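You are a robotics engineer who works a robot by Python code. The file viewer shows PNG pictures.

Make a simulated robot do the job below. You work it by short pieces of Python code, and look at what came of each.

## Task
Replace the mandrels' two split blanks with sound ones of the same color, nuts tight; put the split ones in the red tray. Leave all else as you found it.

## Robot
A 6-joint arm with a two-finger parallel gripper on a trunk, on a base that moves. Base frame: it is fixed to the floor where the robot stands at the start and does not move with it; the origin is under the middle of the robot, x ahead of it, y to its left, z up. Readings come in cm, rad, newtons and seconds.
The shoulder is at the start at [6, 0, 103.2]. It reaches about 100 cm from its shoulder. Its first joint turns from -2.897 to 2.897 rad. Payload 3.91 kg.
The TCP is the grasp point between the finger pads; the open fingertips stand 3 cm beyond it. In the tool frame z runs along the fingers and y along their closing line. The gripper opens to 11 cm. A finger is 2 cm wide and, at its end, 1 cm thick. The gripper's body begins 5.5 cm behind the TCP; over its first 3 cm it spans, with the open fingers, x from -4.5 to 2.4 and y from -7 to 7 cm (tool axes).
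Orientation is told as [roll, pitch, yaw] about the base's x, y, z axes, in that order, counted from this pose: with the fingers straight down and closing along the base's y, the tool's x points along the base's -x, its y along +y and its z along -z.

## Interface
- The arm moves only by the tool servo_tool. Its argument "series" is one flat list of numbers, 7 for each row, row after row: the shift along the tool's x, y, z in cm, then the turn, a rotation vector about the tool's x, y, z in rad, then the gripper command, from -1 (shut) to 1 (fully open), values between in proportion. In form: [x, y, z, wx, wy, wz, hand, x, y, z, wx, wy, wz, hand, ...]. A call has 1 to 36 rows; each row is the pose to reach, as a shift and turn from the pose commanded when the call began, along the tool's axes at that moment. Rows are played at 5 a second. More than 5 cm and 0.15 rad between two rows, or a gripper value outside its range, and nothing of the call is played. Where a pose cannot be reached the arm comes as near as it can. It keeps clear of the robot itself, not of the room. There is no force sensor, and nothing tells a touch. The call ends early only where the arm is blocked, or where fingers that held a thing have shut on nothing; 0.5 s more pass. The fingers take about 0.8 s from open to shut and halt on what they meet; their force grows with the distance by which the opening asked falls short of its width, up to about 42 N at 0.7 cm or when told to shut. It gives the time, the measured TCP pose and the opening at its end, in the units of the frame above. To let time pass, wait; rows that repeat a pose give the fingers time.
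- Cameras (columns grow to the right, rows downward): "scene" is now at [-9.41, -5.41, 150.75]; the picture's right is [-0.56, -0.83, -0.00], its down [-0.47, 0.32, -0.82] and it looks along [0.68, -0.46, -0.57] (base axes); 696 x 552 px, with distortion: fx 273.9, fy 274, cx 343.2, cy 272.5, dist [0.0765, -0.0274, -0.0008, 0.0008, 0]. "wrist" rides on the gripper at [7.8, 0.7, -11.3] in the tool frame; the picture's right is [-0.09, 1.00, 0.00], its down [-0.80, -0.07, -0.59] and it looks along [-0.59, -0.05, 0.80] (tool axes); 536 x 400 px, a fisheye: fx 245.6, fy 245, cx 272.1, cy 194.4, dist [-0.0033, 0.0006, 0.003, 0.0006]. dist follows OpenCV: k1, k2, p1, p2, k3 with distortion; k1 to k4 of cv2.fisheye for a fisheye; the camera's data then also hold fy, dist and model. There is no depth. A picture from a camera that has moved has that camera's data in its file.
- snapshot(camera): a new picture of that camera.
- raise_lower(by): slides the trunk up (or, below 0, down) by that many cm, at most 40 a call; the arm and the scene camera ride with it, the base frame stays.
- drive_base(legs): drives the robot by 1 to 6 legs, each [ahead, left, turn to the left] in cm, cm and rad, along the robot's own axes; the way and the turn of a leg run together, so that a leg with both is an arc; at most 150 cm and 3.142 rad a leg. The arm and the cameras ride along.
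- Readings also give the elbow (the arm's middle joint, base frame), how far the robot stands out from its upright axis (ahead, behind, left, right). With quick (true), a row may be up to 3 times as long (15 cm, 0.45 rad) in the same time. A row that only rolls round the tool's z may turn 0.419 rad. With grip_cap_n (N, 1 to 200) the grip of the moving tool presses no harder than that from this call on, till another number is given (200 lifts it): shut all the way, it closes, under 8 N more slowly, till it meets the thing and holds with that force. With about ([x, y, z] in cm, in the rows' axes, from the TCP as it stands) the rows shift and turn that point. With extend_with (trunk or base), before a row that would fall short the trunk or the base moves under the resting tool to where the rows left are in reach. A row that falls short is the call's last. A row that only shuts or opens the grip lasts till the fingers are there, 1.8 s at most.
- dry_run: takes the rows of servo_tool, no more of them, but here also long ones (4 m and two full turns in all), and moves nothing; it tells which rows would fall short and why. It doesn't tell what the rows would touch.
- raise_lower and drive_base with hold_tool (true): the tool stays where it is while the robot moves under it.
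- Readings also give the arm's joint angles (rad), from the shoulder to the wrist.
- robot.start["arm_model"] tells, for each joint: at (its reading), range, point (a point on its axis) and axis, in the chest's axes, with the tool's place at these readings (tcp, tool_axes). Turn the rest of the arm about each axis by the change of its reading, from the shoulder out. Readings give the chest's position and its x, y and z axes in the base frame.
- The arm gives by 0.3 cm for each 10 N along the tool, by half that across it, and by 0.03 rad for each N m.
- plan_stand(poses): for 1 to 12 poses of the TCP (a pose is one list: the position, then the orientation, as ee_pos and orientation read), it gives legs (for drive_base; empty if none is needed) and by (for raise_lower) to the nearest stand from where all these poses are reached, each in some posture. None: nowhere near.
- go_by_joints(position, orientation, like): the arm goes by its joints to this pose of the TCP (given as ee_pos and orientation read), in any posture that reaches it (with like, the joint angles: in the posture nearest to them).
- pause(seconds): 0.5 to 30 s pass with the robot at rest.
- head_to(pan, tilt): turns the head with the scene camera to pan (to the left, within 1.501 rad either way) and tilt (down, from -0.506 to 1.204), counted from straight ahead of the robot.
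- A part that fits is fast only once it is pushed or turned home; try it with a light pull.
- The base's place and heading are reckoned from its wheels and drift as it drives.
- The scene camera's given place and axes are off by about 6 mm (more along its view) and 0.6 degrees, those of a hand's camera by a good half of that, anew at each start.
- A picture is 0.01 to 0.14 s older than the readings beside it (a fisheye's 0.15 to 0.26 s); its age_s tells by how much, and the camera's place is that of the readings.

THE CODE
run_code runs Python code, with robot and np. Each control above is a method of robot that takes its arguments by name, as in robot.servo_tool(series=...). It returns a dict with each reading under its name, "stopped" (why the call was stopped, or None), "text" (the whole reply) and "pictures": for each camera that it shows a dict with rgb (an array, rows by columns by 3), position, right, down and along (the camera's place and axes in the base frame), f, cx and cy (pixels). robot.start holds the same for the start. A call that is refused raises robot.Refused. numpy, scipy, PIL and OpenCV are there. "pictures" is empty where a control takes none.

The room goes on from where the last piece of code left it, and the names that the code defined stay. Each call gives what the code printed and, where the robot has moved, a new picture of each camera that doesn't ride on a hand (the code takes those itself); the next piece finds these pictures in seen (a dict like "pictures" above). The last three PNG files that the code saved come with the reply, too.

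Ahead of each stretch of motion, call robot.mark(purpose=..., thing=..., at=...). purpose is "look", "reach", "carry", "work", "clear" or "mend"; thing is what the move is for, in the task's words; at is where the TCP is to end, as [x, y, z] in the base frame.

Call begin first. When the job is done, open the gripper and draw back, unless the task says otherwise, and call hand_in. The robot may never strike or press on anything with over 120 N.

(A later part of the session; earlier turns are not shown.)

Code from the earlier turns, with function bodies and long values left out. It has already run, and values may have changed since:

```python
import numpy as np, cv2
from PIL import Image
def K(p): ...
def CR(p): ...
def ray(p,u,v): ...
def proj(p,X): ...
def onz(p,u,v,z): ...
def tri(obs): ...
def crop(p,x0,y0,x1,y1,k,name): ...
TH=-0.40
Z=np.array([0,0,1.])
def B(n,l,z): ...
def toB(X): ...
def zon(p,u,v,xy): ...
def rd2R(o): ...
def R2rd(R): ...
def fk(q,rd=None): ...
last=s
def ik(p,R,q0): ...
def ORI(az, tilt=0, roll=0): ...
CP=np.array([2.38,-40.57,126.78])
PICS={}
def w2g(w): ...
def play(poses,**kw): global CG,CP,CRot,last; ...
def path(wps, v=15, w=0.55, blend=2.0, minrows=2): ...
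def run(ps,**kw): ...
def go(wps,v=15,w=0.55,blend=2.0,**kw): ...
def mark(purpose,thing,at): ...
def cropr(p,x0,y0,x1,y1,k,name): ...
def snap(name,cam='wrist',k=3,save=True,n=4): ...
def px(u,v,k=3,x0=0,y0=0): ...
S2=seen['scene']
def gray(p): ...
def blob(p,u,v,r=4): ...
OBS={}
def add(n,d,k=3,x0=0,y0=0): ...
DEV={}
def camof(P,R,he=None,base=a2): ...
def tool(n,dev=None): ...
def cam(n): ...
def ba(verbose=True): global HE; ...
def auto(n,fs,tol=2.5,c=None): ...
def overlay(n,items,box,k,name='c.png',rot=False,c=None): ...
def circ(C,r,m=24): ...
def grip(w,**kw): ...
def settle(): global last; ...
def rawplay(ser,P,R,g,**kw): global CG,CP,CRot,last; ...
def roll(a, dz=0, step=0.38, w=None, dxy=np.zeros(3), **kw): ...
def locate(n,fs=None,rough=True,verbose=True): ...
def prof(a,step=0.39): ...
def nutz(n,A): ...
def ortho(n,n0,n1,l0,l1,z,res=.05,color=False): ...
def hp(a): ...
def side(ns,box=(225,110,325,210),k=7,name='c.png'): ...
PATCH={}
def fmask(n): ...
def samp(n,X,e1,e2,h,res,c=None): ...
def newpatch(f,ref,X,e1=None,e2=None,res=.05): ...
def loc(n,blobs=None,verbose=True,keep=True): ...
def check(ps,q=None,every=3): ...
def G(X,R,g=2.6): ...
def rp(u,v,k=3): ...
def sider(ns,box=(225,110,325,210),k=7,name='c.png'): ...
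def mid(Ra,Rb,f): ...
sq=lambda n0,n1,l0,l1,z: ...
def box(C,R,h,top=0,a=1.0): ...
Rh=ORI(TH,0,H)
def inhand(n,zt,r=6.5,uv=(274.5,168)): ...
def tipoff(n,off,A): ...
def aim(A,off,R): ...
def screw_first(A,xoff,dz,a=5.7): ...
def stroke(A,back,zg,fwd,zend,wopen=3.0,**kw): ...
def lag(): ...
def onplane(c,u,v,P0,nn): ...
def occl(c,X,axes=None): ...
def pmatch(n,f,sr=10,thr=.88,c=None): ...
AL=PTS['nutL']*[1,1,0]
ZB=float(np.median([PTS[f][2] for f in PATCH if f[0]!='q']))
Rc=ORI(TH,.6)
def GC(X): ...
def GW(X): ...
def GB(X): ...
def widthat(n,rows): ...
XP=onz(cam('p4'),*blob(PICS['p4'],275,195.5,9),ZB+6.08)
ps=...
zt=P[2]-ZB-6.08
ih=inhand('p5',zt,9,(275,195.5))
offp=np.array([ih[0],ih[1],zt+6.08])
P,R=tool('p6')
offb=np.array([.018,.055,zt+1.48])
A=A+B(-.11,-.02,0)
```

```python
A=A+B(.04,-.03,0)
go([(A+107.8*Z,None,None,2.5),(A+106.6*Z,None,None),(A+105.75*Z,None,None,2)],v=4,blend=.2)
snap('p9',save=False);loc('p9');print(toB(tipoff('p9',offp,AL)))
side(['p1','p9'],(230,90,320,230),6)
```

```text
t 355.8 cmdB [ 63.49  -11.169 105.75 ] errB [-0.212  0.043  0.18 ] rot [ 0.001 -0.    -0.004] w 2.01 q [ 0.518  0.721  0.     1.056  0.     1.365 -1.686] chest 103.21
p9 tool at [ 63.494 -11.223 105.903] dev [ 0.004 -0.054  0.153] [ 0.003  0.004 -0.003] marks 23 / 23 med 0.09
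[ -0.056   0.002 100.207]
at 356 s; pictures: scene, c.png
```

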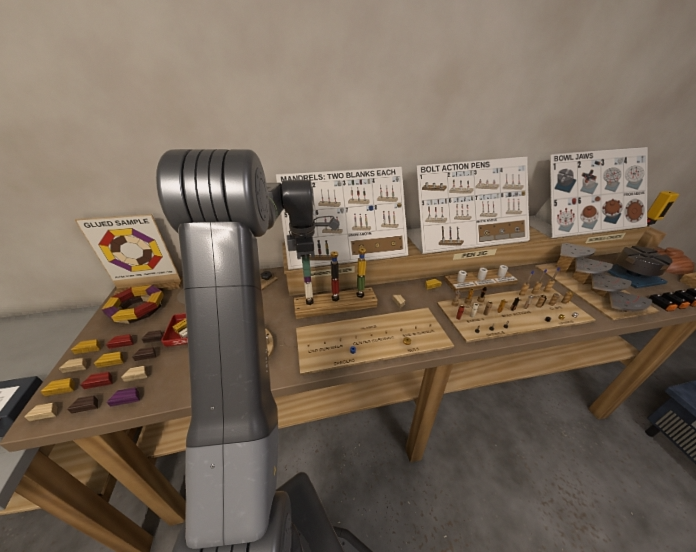

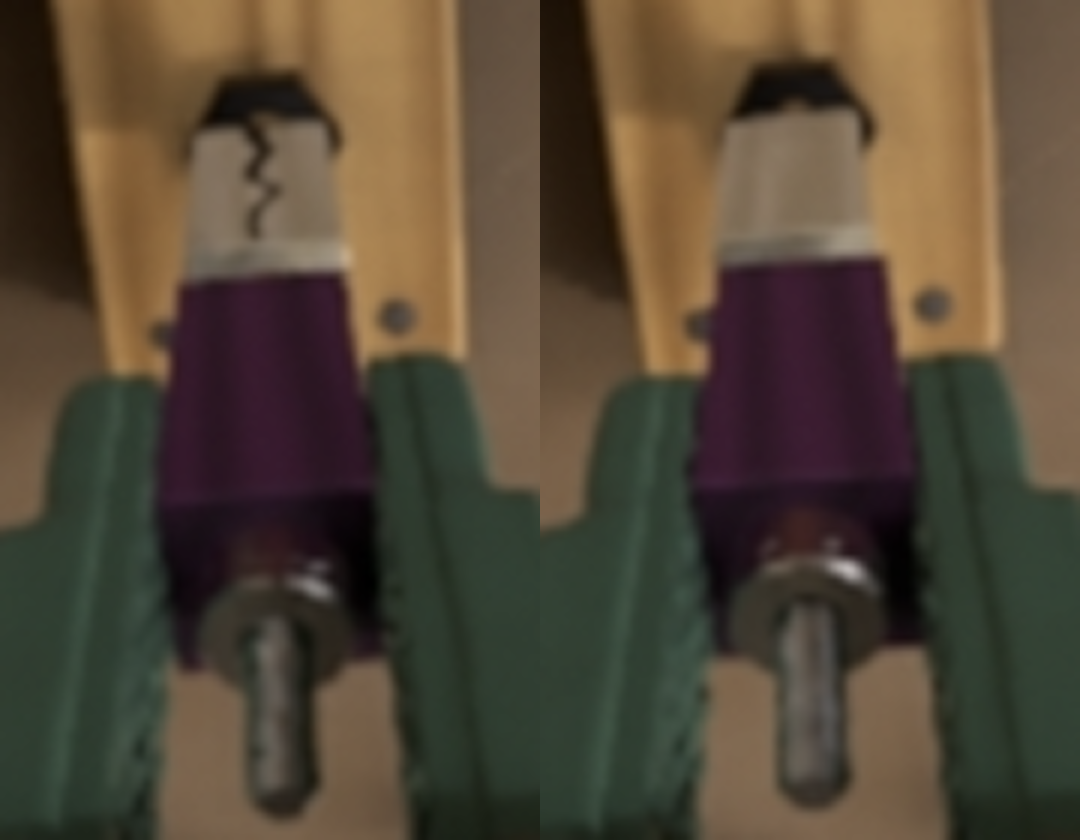

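```python
P,R=tool('l7');ref=R.T@(AL+106.25*Z-P);print('ref bottom',ref)
P,R=tool('l8');XS=(P+R@ref);print(toB(XS))
mark('clear','purple blank',AL+113*Z)
grip(2.9,grip_cap_n=200)
A=XS*[1,1,0]
mark('reach','spacer of the left mandrel',A+92.55*Z)
go([(CP+7.4*Z,None,None,12),(B(55,-15,112),None,2.7),(A+B(1,.5,99),None,None),(A+94.6*Z,None,None,12),(A+92.55*Z,None,None,5)],v=18,blend=1.2)
grip(0,grip_cap_n=35)
snap('k1',save=False);loc('k1');P,R=tool('k1');zb=P[2]-ZB
c0=camof(np.zeros(3),np.eye(3))
a_=inhand('l8',ref[2]-1.3,7,(274.5,168));b_=inhand('k1',zb-1.3,7,(274.5,168));print(a_,b_,R.T@(XS*[1,1,0]+ZB*Z-P))
side(['l8','k1'],(240,130,310,195),9)
```

```text
ref bottom [-0.077  0.048  3.678]
[ 43.127 -20.908  88.895]
t 356.8 cmdB [ 63.49  -11.169 105.75 ] errB [-0.195  0.104  0.13 ] rot [-0.001  0.    -0.004] w 2.92 q [ 0.517  0.723  0.     1.056  0.     1.365 -1.686] chest 103.2
t 361.3 cmdB [ 43.127 -20.908  92.55 ] errB [-0.073  0.145  0.06 ] rot [ 0.001 -0.    -0.002] w 2.63 q [ 0.803  0.609  0.     1.707  0.     0.826 -1.972] chest 103.17
t 362.5 cmdB [ 43.127 -20.908  92.55 ] errB [-0.098  0.102  0.11 ] rot [ 0.003 -0.007 -0.002] w 1.48 q [ 0.806  0.607  0.     1.709  0.005  0.82  -1.979] chest 103.18
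k1 tool at [ 43.16  -20.855  92.61 ] dev [0.033 0.053 0.06 ] [ 0.    -0.     0.001] marks 5 / 5 med 0.03
[-0.118  0.052  2.378] [0.074 0.059 2.347] [0.054 0.034 3.647]
at 363 s; pictures: scene, c.png
```

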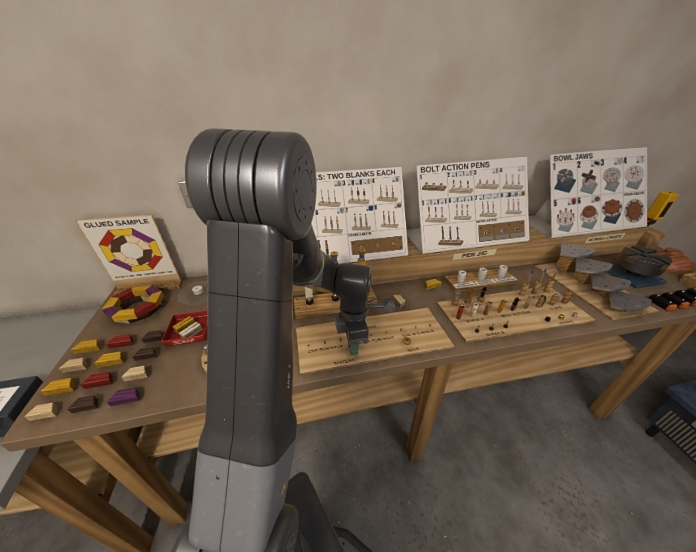

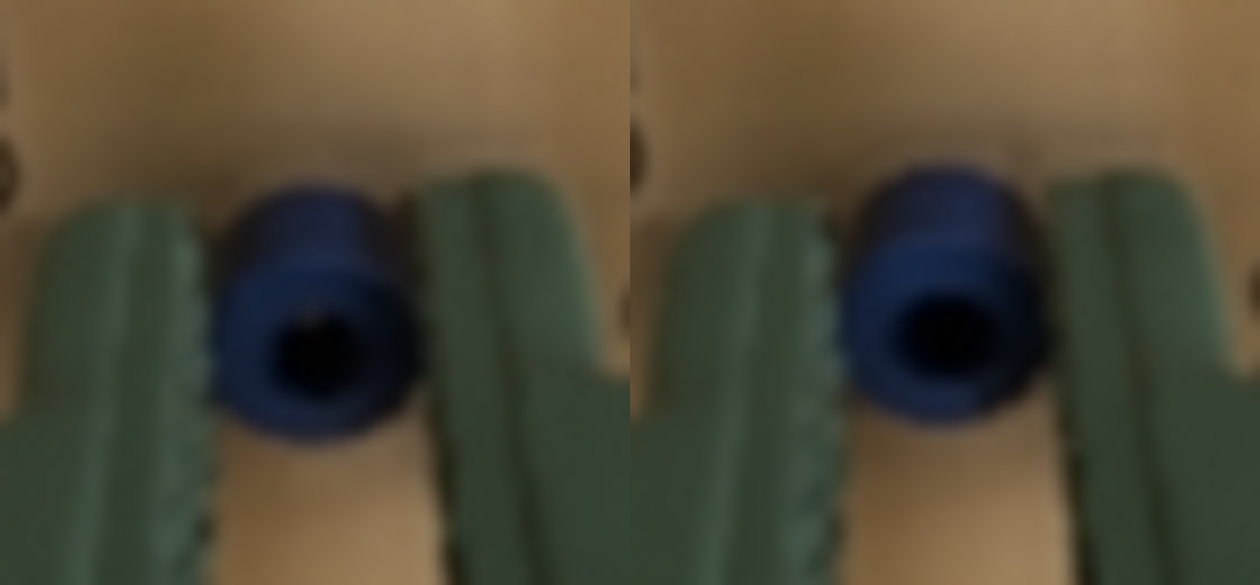

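```python
off=np.array([.07,.04,3.65]);A=aim(AL,off,Rh)+B(-.02,.06,0)
mark('carry','spacer of the left mandrel',AL+109.85*Z)
go([(CP+5*Z,None,None,12),(B(53,-16.5,110),None,None),(A+B(-1.8,-.8,113.6),None,None,15),(A+113.2*Z,None,None,7),(A+112.3*Z,None,None,2.5)],v=18,blend=1.1)
snap('k2',save=False);loc('k2');d=tipoff('k2',off,AL);print(toB(d))
assert np.hypot(*d[:2])<.25
A=A-.7*d*[1,1,0]
go([(A+112.15*Z,None,None,1),(A+111.3*Z,None,None)],v=2,blend=.05)
snap('k3',save=False);loc('k3');d=tipoff('k3',off,AL);print(toB(d))
if d[2]<108.0:
    go([(A+109.8*Z,None,None)],v=3.5)
    snap('k4',save=False);loc('k4');print(toB(tipoff('k4',off,AL)))
    side(['l7','k3','k4'],(240,125,310,200),7)
else: side(['k2','k3'],(240,125,310,200),9)
```

```text
t 366.8 cmdB [ 63.5   -11.095 112.3  ] errB [-0.148 -0.001  0.13 ] rot [-0.    -0.001 -0.003] w 1.48 q [ 0.517  0.679  0.     0.942  0.     1.518 -1.686] chest 103.15
k2 tool at [ 63.565 -11.068 112.313] dev [0.065 0.026 0.013] [ 0.001 -0.001 -0.003] marks 27 / 27 med 0.11
[  0.049   0.09  108.663]
t 368.2 cmdB [ 63.465 -11.158 111.3  ] errB [0.002 0.046 0.09 ] rot [ 0.     0.001 -0.005] w 1.48 q [ 0.517  0.686  0.     0.958 -0.002  1.496 -1.686] chest 103.14
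k3 tool at [ 63.505 -11.175 111.39 ] dev [ 0.04  -0.017  0.09 ] [-0.    -0.001 -0.003] marks 26 / 26 med 0.11
[ -0.012  -0.021 107.74 ]
t 369.3 cmdB [ 63.465 -11.158 109.8  ] errB [0.006 0.113 0.14 ] rot [-0.001 -0.001 -0.005] w 1.48 q [ 0.517  0.693  0.     0.988 -0.002  1.457 -1.684] chest 103.15
k4 tool at [ 63.497 -11.182 110.141] dev [ 0.032 -0.025  0.341] [-0.    -0.002 -0.003] marks 25 / 25 med 0.11
[ -0.015  -0.028 106.491]
at 369 s; pictures: scene, c.png
```

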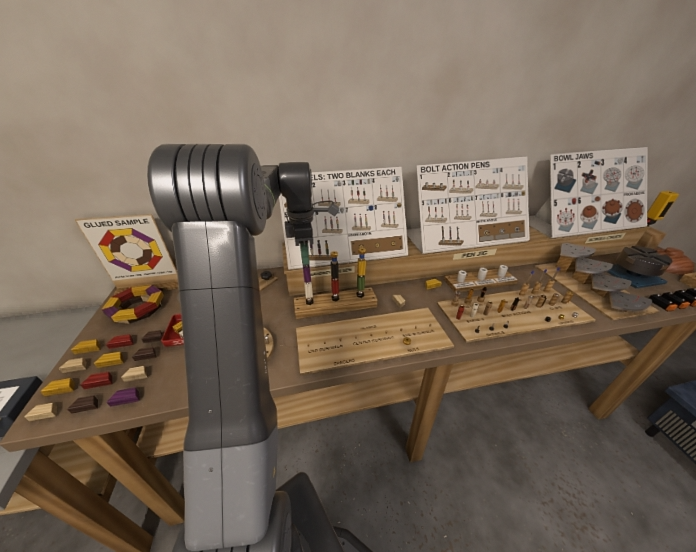

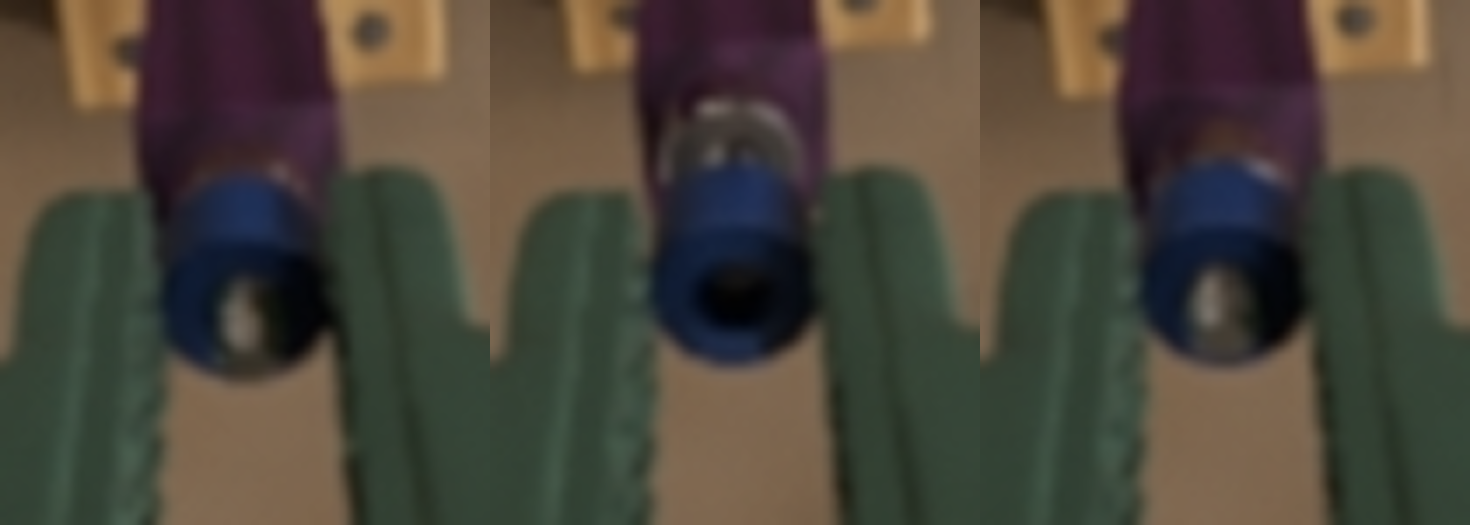

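```python
HN=1.42
xs=[onz(cam(n),*blob(PICS[n],274.5,171,7),ZB+HN) for n in ['l5','l6']];print([toB(x) for x in xs])
u,v=proj(cam('c5'),xs[1])[0];X,e=tri([(cam('c5'),*blob(PICS['c5'],u,v,6)),(cam('l6'),*blob(PICS['l6'],274.5,171,7))]);print(toB(X),e)
mark('clear','spacer of the left mandrel',AL+113*Z)
grip(2.8,grip_cap_n=200)
snap('k5',save=False);loc('k5')
A=np.mean(xs,0)*[1,1,0]+B(.05,0,0);Rn=ORI(TH,0,2.1)
mark('reach','nut of the left mandrel',A+92.35*Z)
go([(CP+3.5*Z,None,None,12),(B(55,-18,112),ORI(TH,0,1.75),3.4),(A+B(.7,1.5,99),Rn,None),(A+94.6*Z,None,None,12),(A+92.33*Z,None,None,4)],v=20,blend=1.3)
grip(0)
snap('k6',save=False);loc('k6');P,R=tool('k6');zt=P[2]-ZB-HN;ih=inhand('k6',zt,7,(274.5,170));print(ih,blob(PICS['k6'],274.5,170,7))
assert 1.9<last['width']<2.15
off=np.array([ih[0],ih[1],zt+HN]);Rn=ORI(TH,0,2.73);A=aim(AL,off,Rn)+B(-.03,0,0)
mark('carry','nut of the left mandrel',AL+111.35*Z)
go([(CP+5*Z,None,None,12),(B(53,-24,110),ORI(TH,0,2.45),None),(A+B(-1.5,-1.5,113.3),Rn,None,15),(A+112.9*Z,None,None,7),(A+112.1*Z,None,None,2.5)],v=20,blend=1.1)
snap('k7',save=False);loc('k7');print(toB(tipoff('k7',off,AL)),inhand('k7',zt,7,(274.5,170)))
side(['k5','l4b','k7'],(240,115,310,190),7)
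```

```text
[array([ 43.1  , -36.436,  90.383]), array([ 43.086, -36.588,  90.383])]
[ 43.088 -36.538  90.325] [0.02, 0.02]
t 370.1 cmdB [ 63.465 -11.158 109.8  ] errB [ 0.032  0.026 -0.02 ] rot [ 0.001  0.002 -0.003] w 2.8 q [ 0.517  0.693  0.     0.99   0.     1.457 -1.684] chest 103.14
k5 tool at [ 63.512 -11.061 109.821] dev [0.047 0.097 0.021] [ 0.     0.001 -0.002] marks 25 / 25 med 0.09
t 374.8 cmdB [ 43.143 -36.512  92.33 ] errB [ 0.023 -0.001  0.13 ] rot [ 0.     0.    -0.003] w 3.31 q [ 1.08   0.775  0.     1.395 -0.002  0.97  -2.777] chest 103.06
t 375.5 cmdB [ 43.143 -36.512  92.33 ] errB [0.025 0.022 0.14 ] rot [ 0.     0.    -0.003] w 2.01 q [ 1.079  0.775  0.     1.395 -0.002  0.972 -2.777] chest 103.06
k6 tool at [ 43.136 -36.428  92.239] dev [-0.006  0.084 -0.091] [-0.021 -0.008 -0.003] marks 4 / 6 med 0.29
[0.069 0.007 1.856] (np.float64(274.42542350061535), np.float64(171.110828635342))
t 380.2 cmdB [ 63.389 -11.191 112.1  ] errB [-0.179  0.123  0.08 ] rot [ 0.002  0.004 -0.003] w 2.01 q [ 0.517  0.682  0.     0.944 -0.002  1.518 -2.845] chest 103.02
k7 tool at [ 63.397 -11.121 112.198] dev [0.008 0.07  0.098] [-0.     0.002 -0.002] marks 26 / 26 med 0.08
[ -0.03    0.069 108.922] [0.076 0.022 1.856]
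at 380 s; pictures: scene, c.png
```

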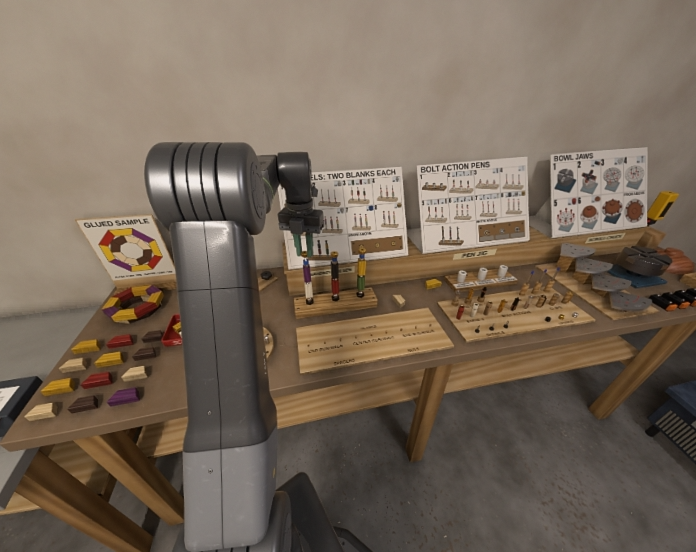

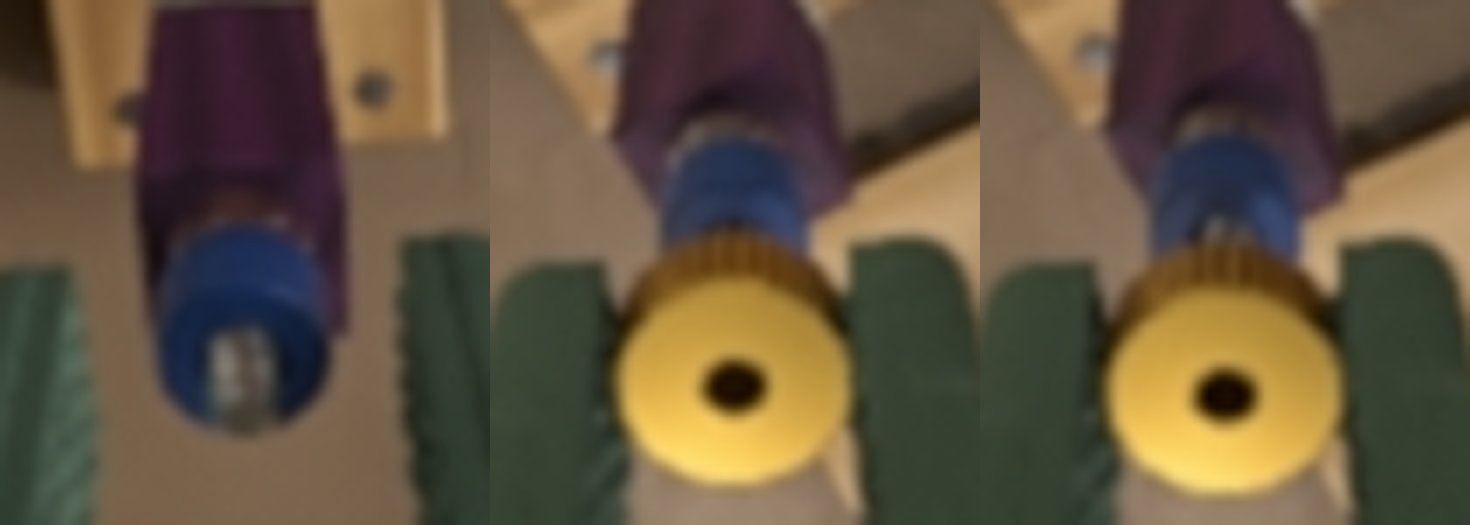

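```python
for k in [k for k in OBS if k[0]=='k6']: del OBS[k]
zt=2.02;ih=inhand('k7',zt,7,(274.5,170));off=np.array([ih[0],ih[1],zt+1.4]);d=tipoff('k7',off,AL);print(off,toB(d))
A=A-.85*d*[1,1,0]
go([(A+111.9*Z,None,None,1),(A+111.25*Z,None,None)],v=1.5,blend=.05)
snap('k8',save=False);loc('k8');d=tipoff('k8',off,AL);print(toB(d),nutz('k8',AL),[nutz(n,AL)[2] for n in ['l2','l3','l4']])
side(['l3','k8'],(240,115,310,190),8)
```

```text
[-0.023  0.016  3.42 ] [ -0.118   0.098 108.778]
t 381.5 cmdB [ 63.49  -11.274 111.25 ] errB [-0.117  0.231  0.17 ] rot [ 0.002  0.005 -0.003] w 2.01 q [ 0.518  0.689  0.     0.953 -0.002  1.503 -2.847] chest 103.03
k8 tool at [ 63.526 -11.242 111.482] dev [0.037 0.032 0.232] [-0.     0.003 -0.002] marks 25 / 25 med 0.09
[  0.007  -0.022 108.062] [ 63.473 -11.237 109.426] [np.float64(108.90690303070797), np.float64(109.36386640801432), np.float64(109.57976578204529)]
at 382 s; pictures: scene, c.png
```

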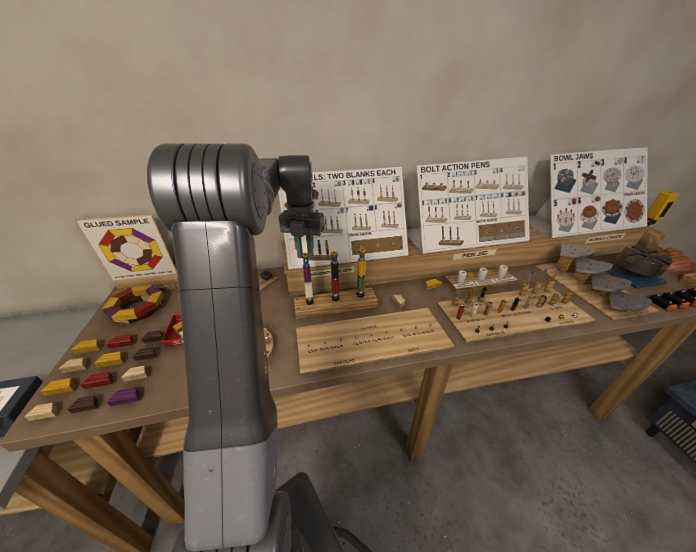

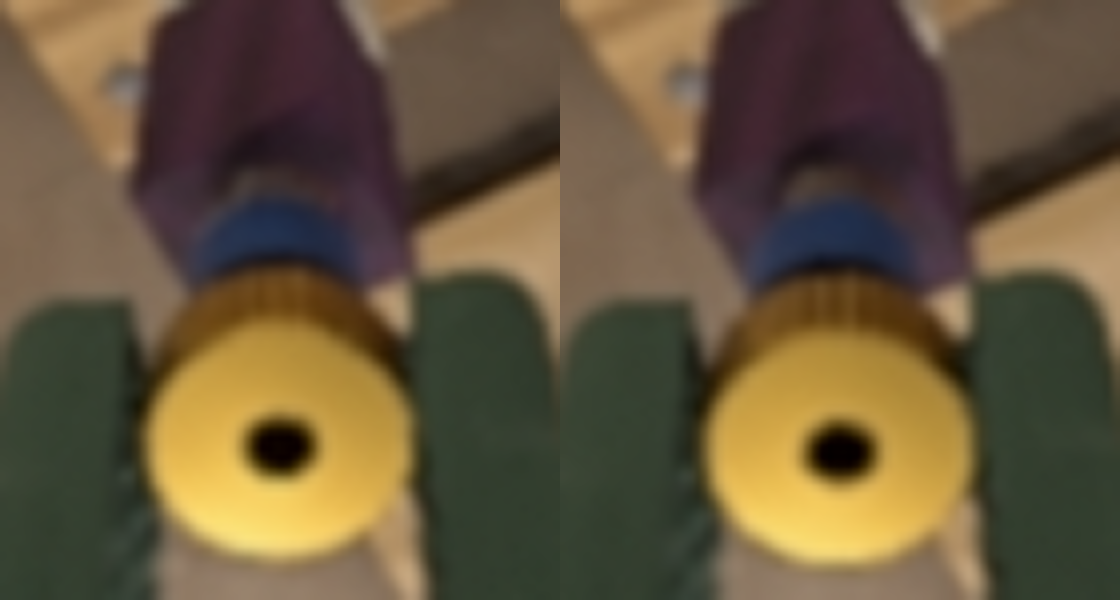

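```python
AC=AL+B(0,-.03,0)
mark('work','nut of the left mandrel',AL+110.9*Z)
screw_first(AC,-.03,.1)
def locr(n):
    # the picture may be older than the end of a roll: try a few lags
    best=None
    for a in (0,.02,.04,.06,.08):
        DEV[n]=np.r_[0,0,0,0,0,a];k=sum(pmatch(n,f,6) is not None for f in PATCH)
        if best is None or k>best[0]: best=(k,a)
    DEV[n]=np.r_[0,0,0,0,0,best[1]];loc(n,keep=False)
snap('k9',save=False);locr('k9');zn=nutz('k9',AL)[2];print(zn)
assert zn<109.39
zg=111.29
for i in range(3):
    stroke(AC,5.7,zg,-5.7,zg-.13);zg-=.115
    n='k1%d'%i;snap(n,save=False);locr(n);print(nutz(n,AL),'lag',lag())
    if lag()>.009: break
side(['l2',n],(240,115,310,190),8)
```

```text
t 385.9 cmdB [ 63.509 -11.25  111.15 ] errB [-0.133  0.121  0.06 ] rot [-0.004  0.001 -0.006] w 2.01 q [ 0.518  0.689  0.     0.956 -0.003  1.497  2.857] chest 103.03
k9 tool at [ 63.48  -11.216 111.296] dev [-0.03   0.034  0.146] [-0.003  0.     0.049] marks 19 / 20 med 0.11
109.31670693830037
t 394.7 cmdB [ 63.48  -11.255 111.16 ] errB [-0.068  0.12   0.06 ] rot [ 0.001  0.    -0.   ] w 2.01 q [0.518 0.689 0.    0.955 0.002 1.497 2.85 ] chest 103.02
k10 tool at [ 63.521 -11.205 111.294] dev [0.041 0.05  0.134] [ 0.001 -0.001  0.065] marks 16 / 16 med 0.12
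[ 63.477 -11.21  109.17 ] lag -0.00018530716414403634
t 403.3 cmdB [ 63.48  -11.255 111.045] errB [-0.018  0.054  0.175] rot [ 0.001  0.    -0.002] w 2.01 q [0.52  0.689 0.    0.958 0.002 1.496 2.852] chest 103.02
k11 tool at [ 63.473 -11.227 111.186] dev [-0.007  0.028  0.141] [0.003 0.    0.053] marks 17 / 17 med 0.09
[ 63.479 -11.219 109.081] lag -0.0021853069974771175
t 412.1 cmdB [ 63.48  -11.255 110.93 ] errB [-0.144  0.12   0.01 ] rot [ 0.003  0.001 -0.002] w 2.01 q [0.52  0.691 0.    0.96  0.003 1.492 2.852] chest 103.08
k12 tool at [ 63.498 -11.222 111.029] dev [0.018 0.033 0.099] [0.004 0.001 0.03 ] marks 16 / 16 med 0.1
[ 63.477 -11.206 108.95 ] lag -0.002185305540605163
at 412 s; pictures: scene, c.png
```

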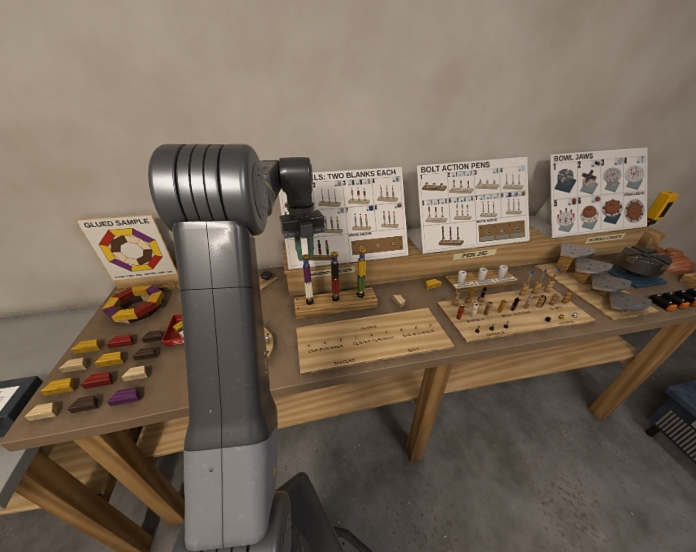

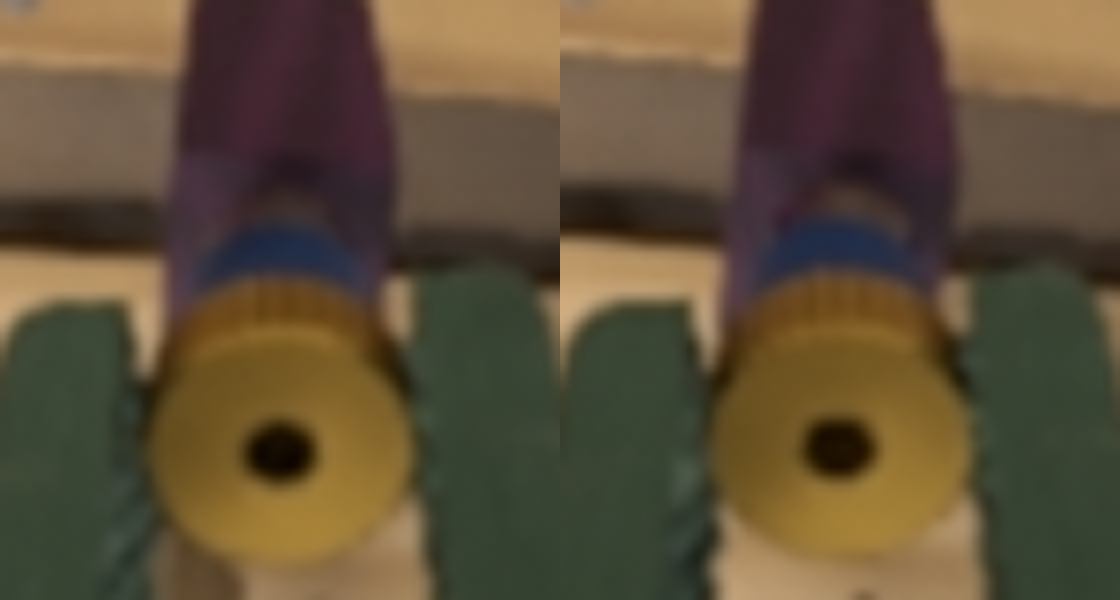

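```python
stroke(AC,5.2,110.88,-3.1,110.83);print('lag',lag())
roll(-0.9,0,step=.15);print('lag',lag())
snap('k13',save=False);locr('k13');print(nutz('k13',AL))
side(['k13'],(225,100,325,200),7)
```

```text
t 419.5 cmdB [ 63.48  -11.255 110.83 ] errB [0.003 0.03  0.03 ] rot [0.002 0.001 0.006] w 2.01 q [0.52  0.688 0.    0.969 0.002 1.484 0.744] chest 103.18
lag 0.005998997499997654
t 421.5 cmdB [ 63.48  -11.255 110.83 ] errB [-0.038  0.024  0.11 ] rot [-0.004  0.004  0.008] w 2.05 q [ 0.518  0.691  0.     0.963 -0.003  1.491  1.644] chest 103.17
lag 0.007992477333322595
k13 tool at [ 63.49  -11.336 110.868] dev [ 0.01  -0.081  0.038] [-0.001  0.002  0.02 ] marks 28 / 29 med 0.17
[ 63.501 -11.231 108.891]
at 422 s; pictures: scene, c.png
```

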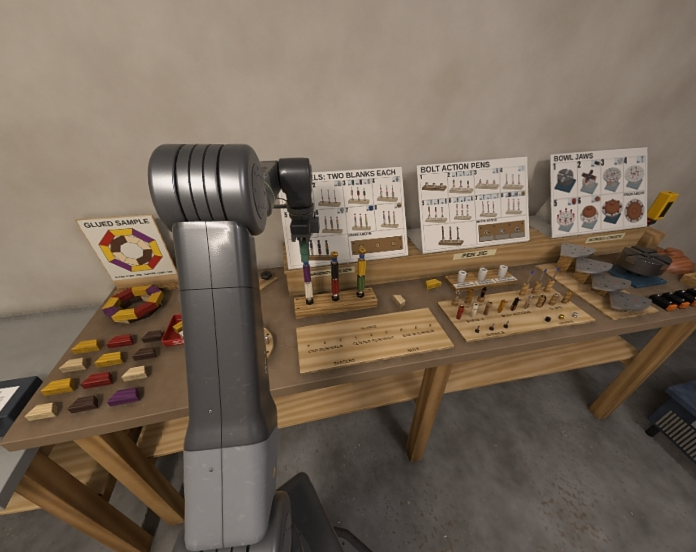

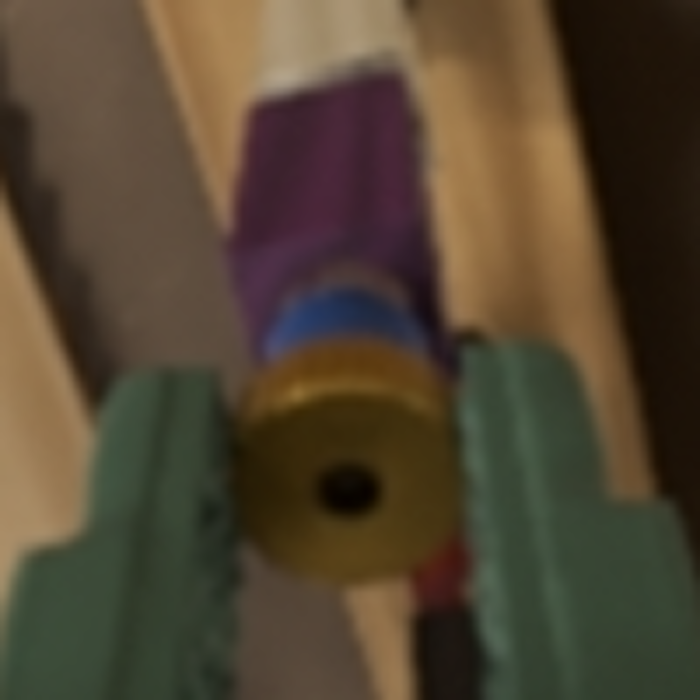

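```python
roll(-0.55,0,step=.14);print('lag',lag())
```

```text
t 423.1 cmdB [ 63.48  -11.255 110.83 ] errB [-0.035  0.068  0.11 ] rot [-0.001  0.005  0.008] w 2.03 q [ 0.518  0.689  0.     0.965 -0.002  1.489  2.194] chest 103.17
lag 0.007993983333322992
at 423 s; pictures: scene
```

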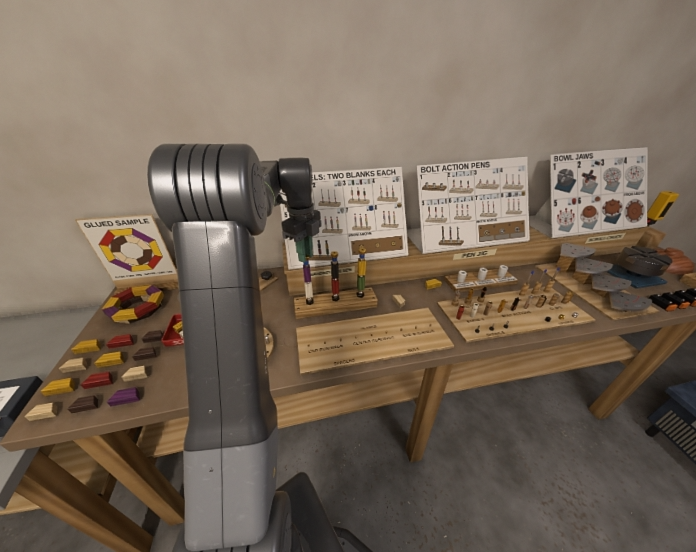

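```python
E=B(48,-19,119)
mark('clear','nut of the left mandrel',E)
grip(3.6)
go([(CP+4*Z,None,5,10),(E,ORI(TH,.45),11)],v=15,w=.68,blend=1)
snap('f1',save=False);loc('f1',keep=False)
Image.fromarray(PICS['f1']['rgb'][:245]).resize((1608,735),Image.BICUBIC).rotate(180).save('c2.png')
cropr(PICS['f1'],180,40,370,200,7,'c.png')
sc=snap('fs',cam='scene',save=False)
Image.fromarray(np.vstack([cv2.resize(p['rgb'][230:430,20:696],None,fx=2.3,fy=2.3,interpolation=cv2.INTER_CUBIC) for p in (S2,sc)])).save('s.png')
```

```text
t 423.6 cmdB [ 63.48  -11.255 110.83 ] errB [-0.008  0.004  0.06 ] rot [-0.001  0.005 -0.001] w 3.63 q [ 0.518  0.691  0.     0.962 -0.002  1.491  2.201] chest 103.17
t 428.9 cmdB [ 48. -19. 119.] errB [-0.188  0.183 -0.01 ] rot [ 0.004 -0.004 -0.002] w 10.94 q [ 0.805  0.197  0.     1.443  0.197  1.087 -0.457] chest 103.24
f1 tool at [ 47.94  -18.929 119.215] dev [-0.06   0.071  0.215] [ 0.003 -0.003 -0.002] marks 28 / 28 med 0.15
at 429 s; pictures: scene, c2.png, c.png, s.png
```

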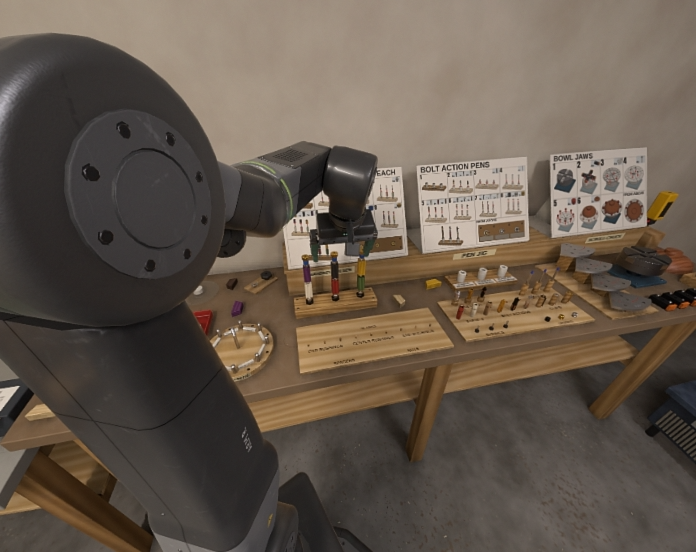

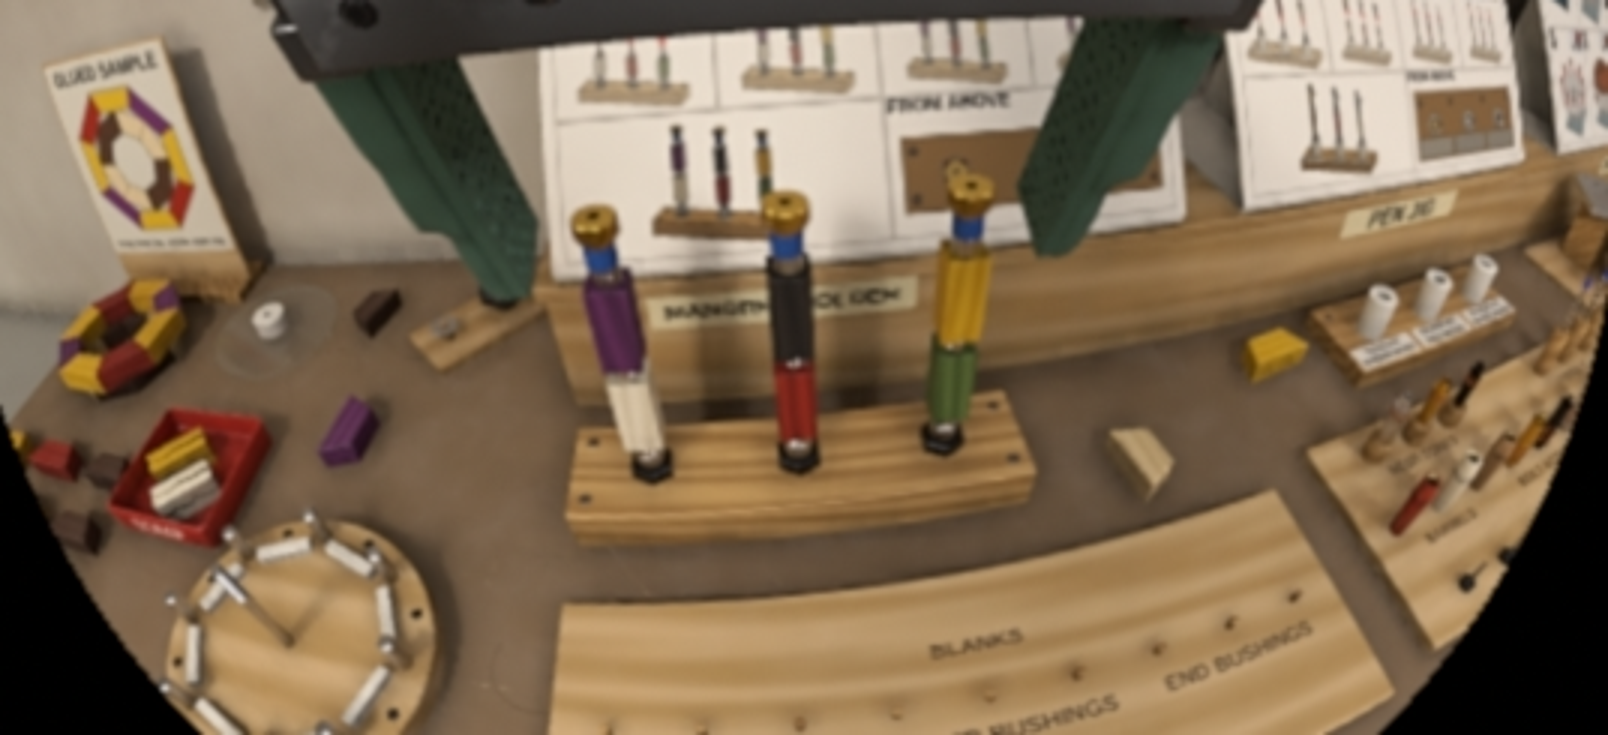

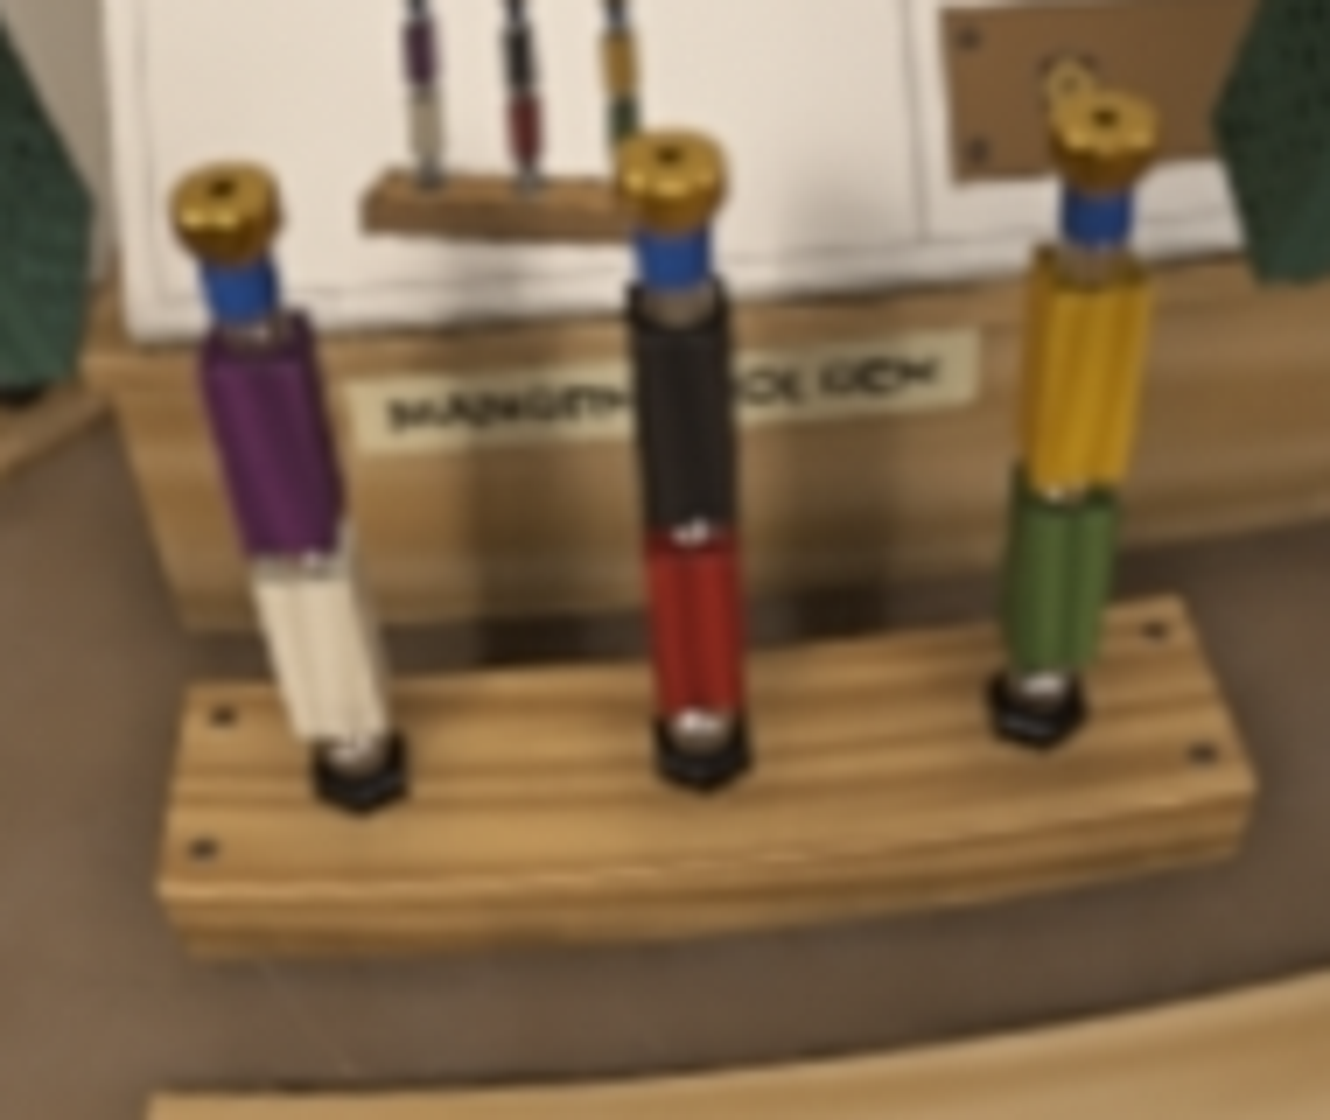

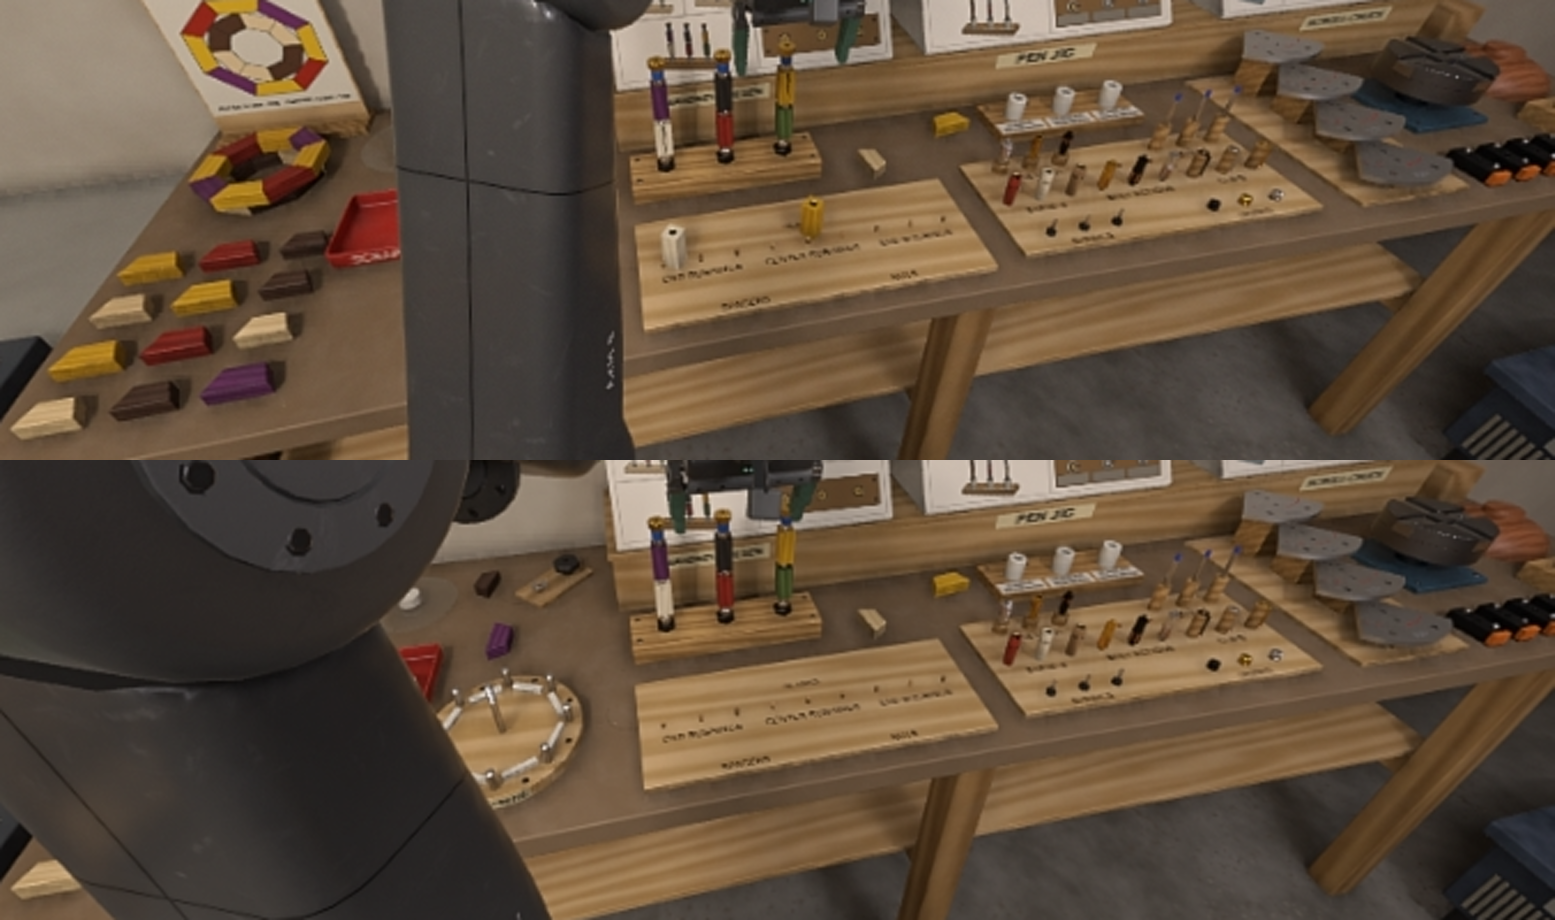

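Request:
hand_in()

```text
Handed in.
```

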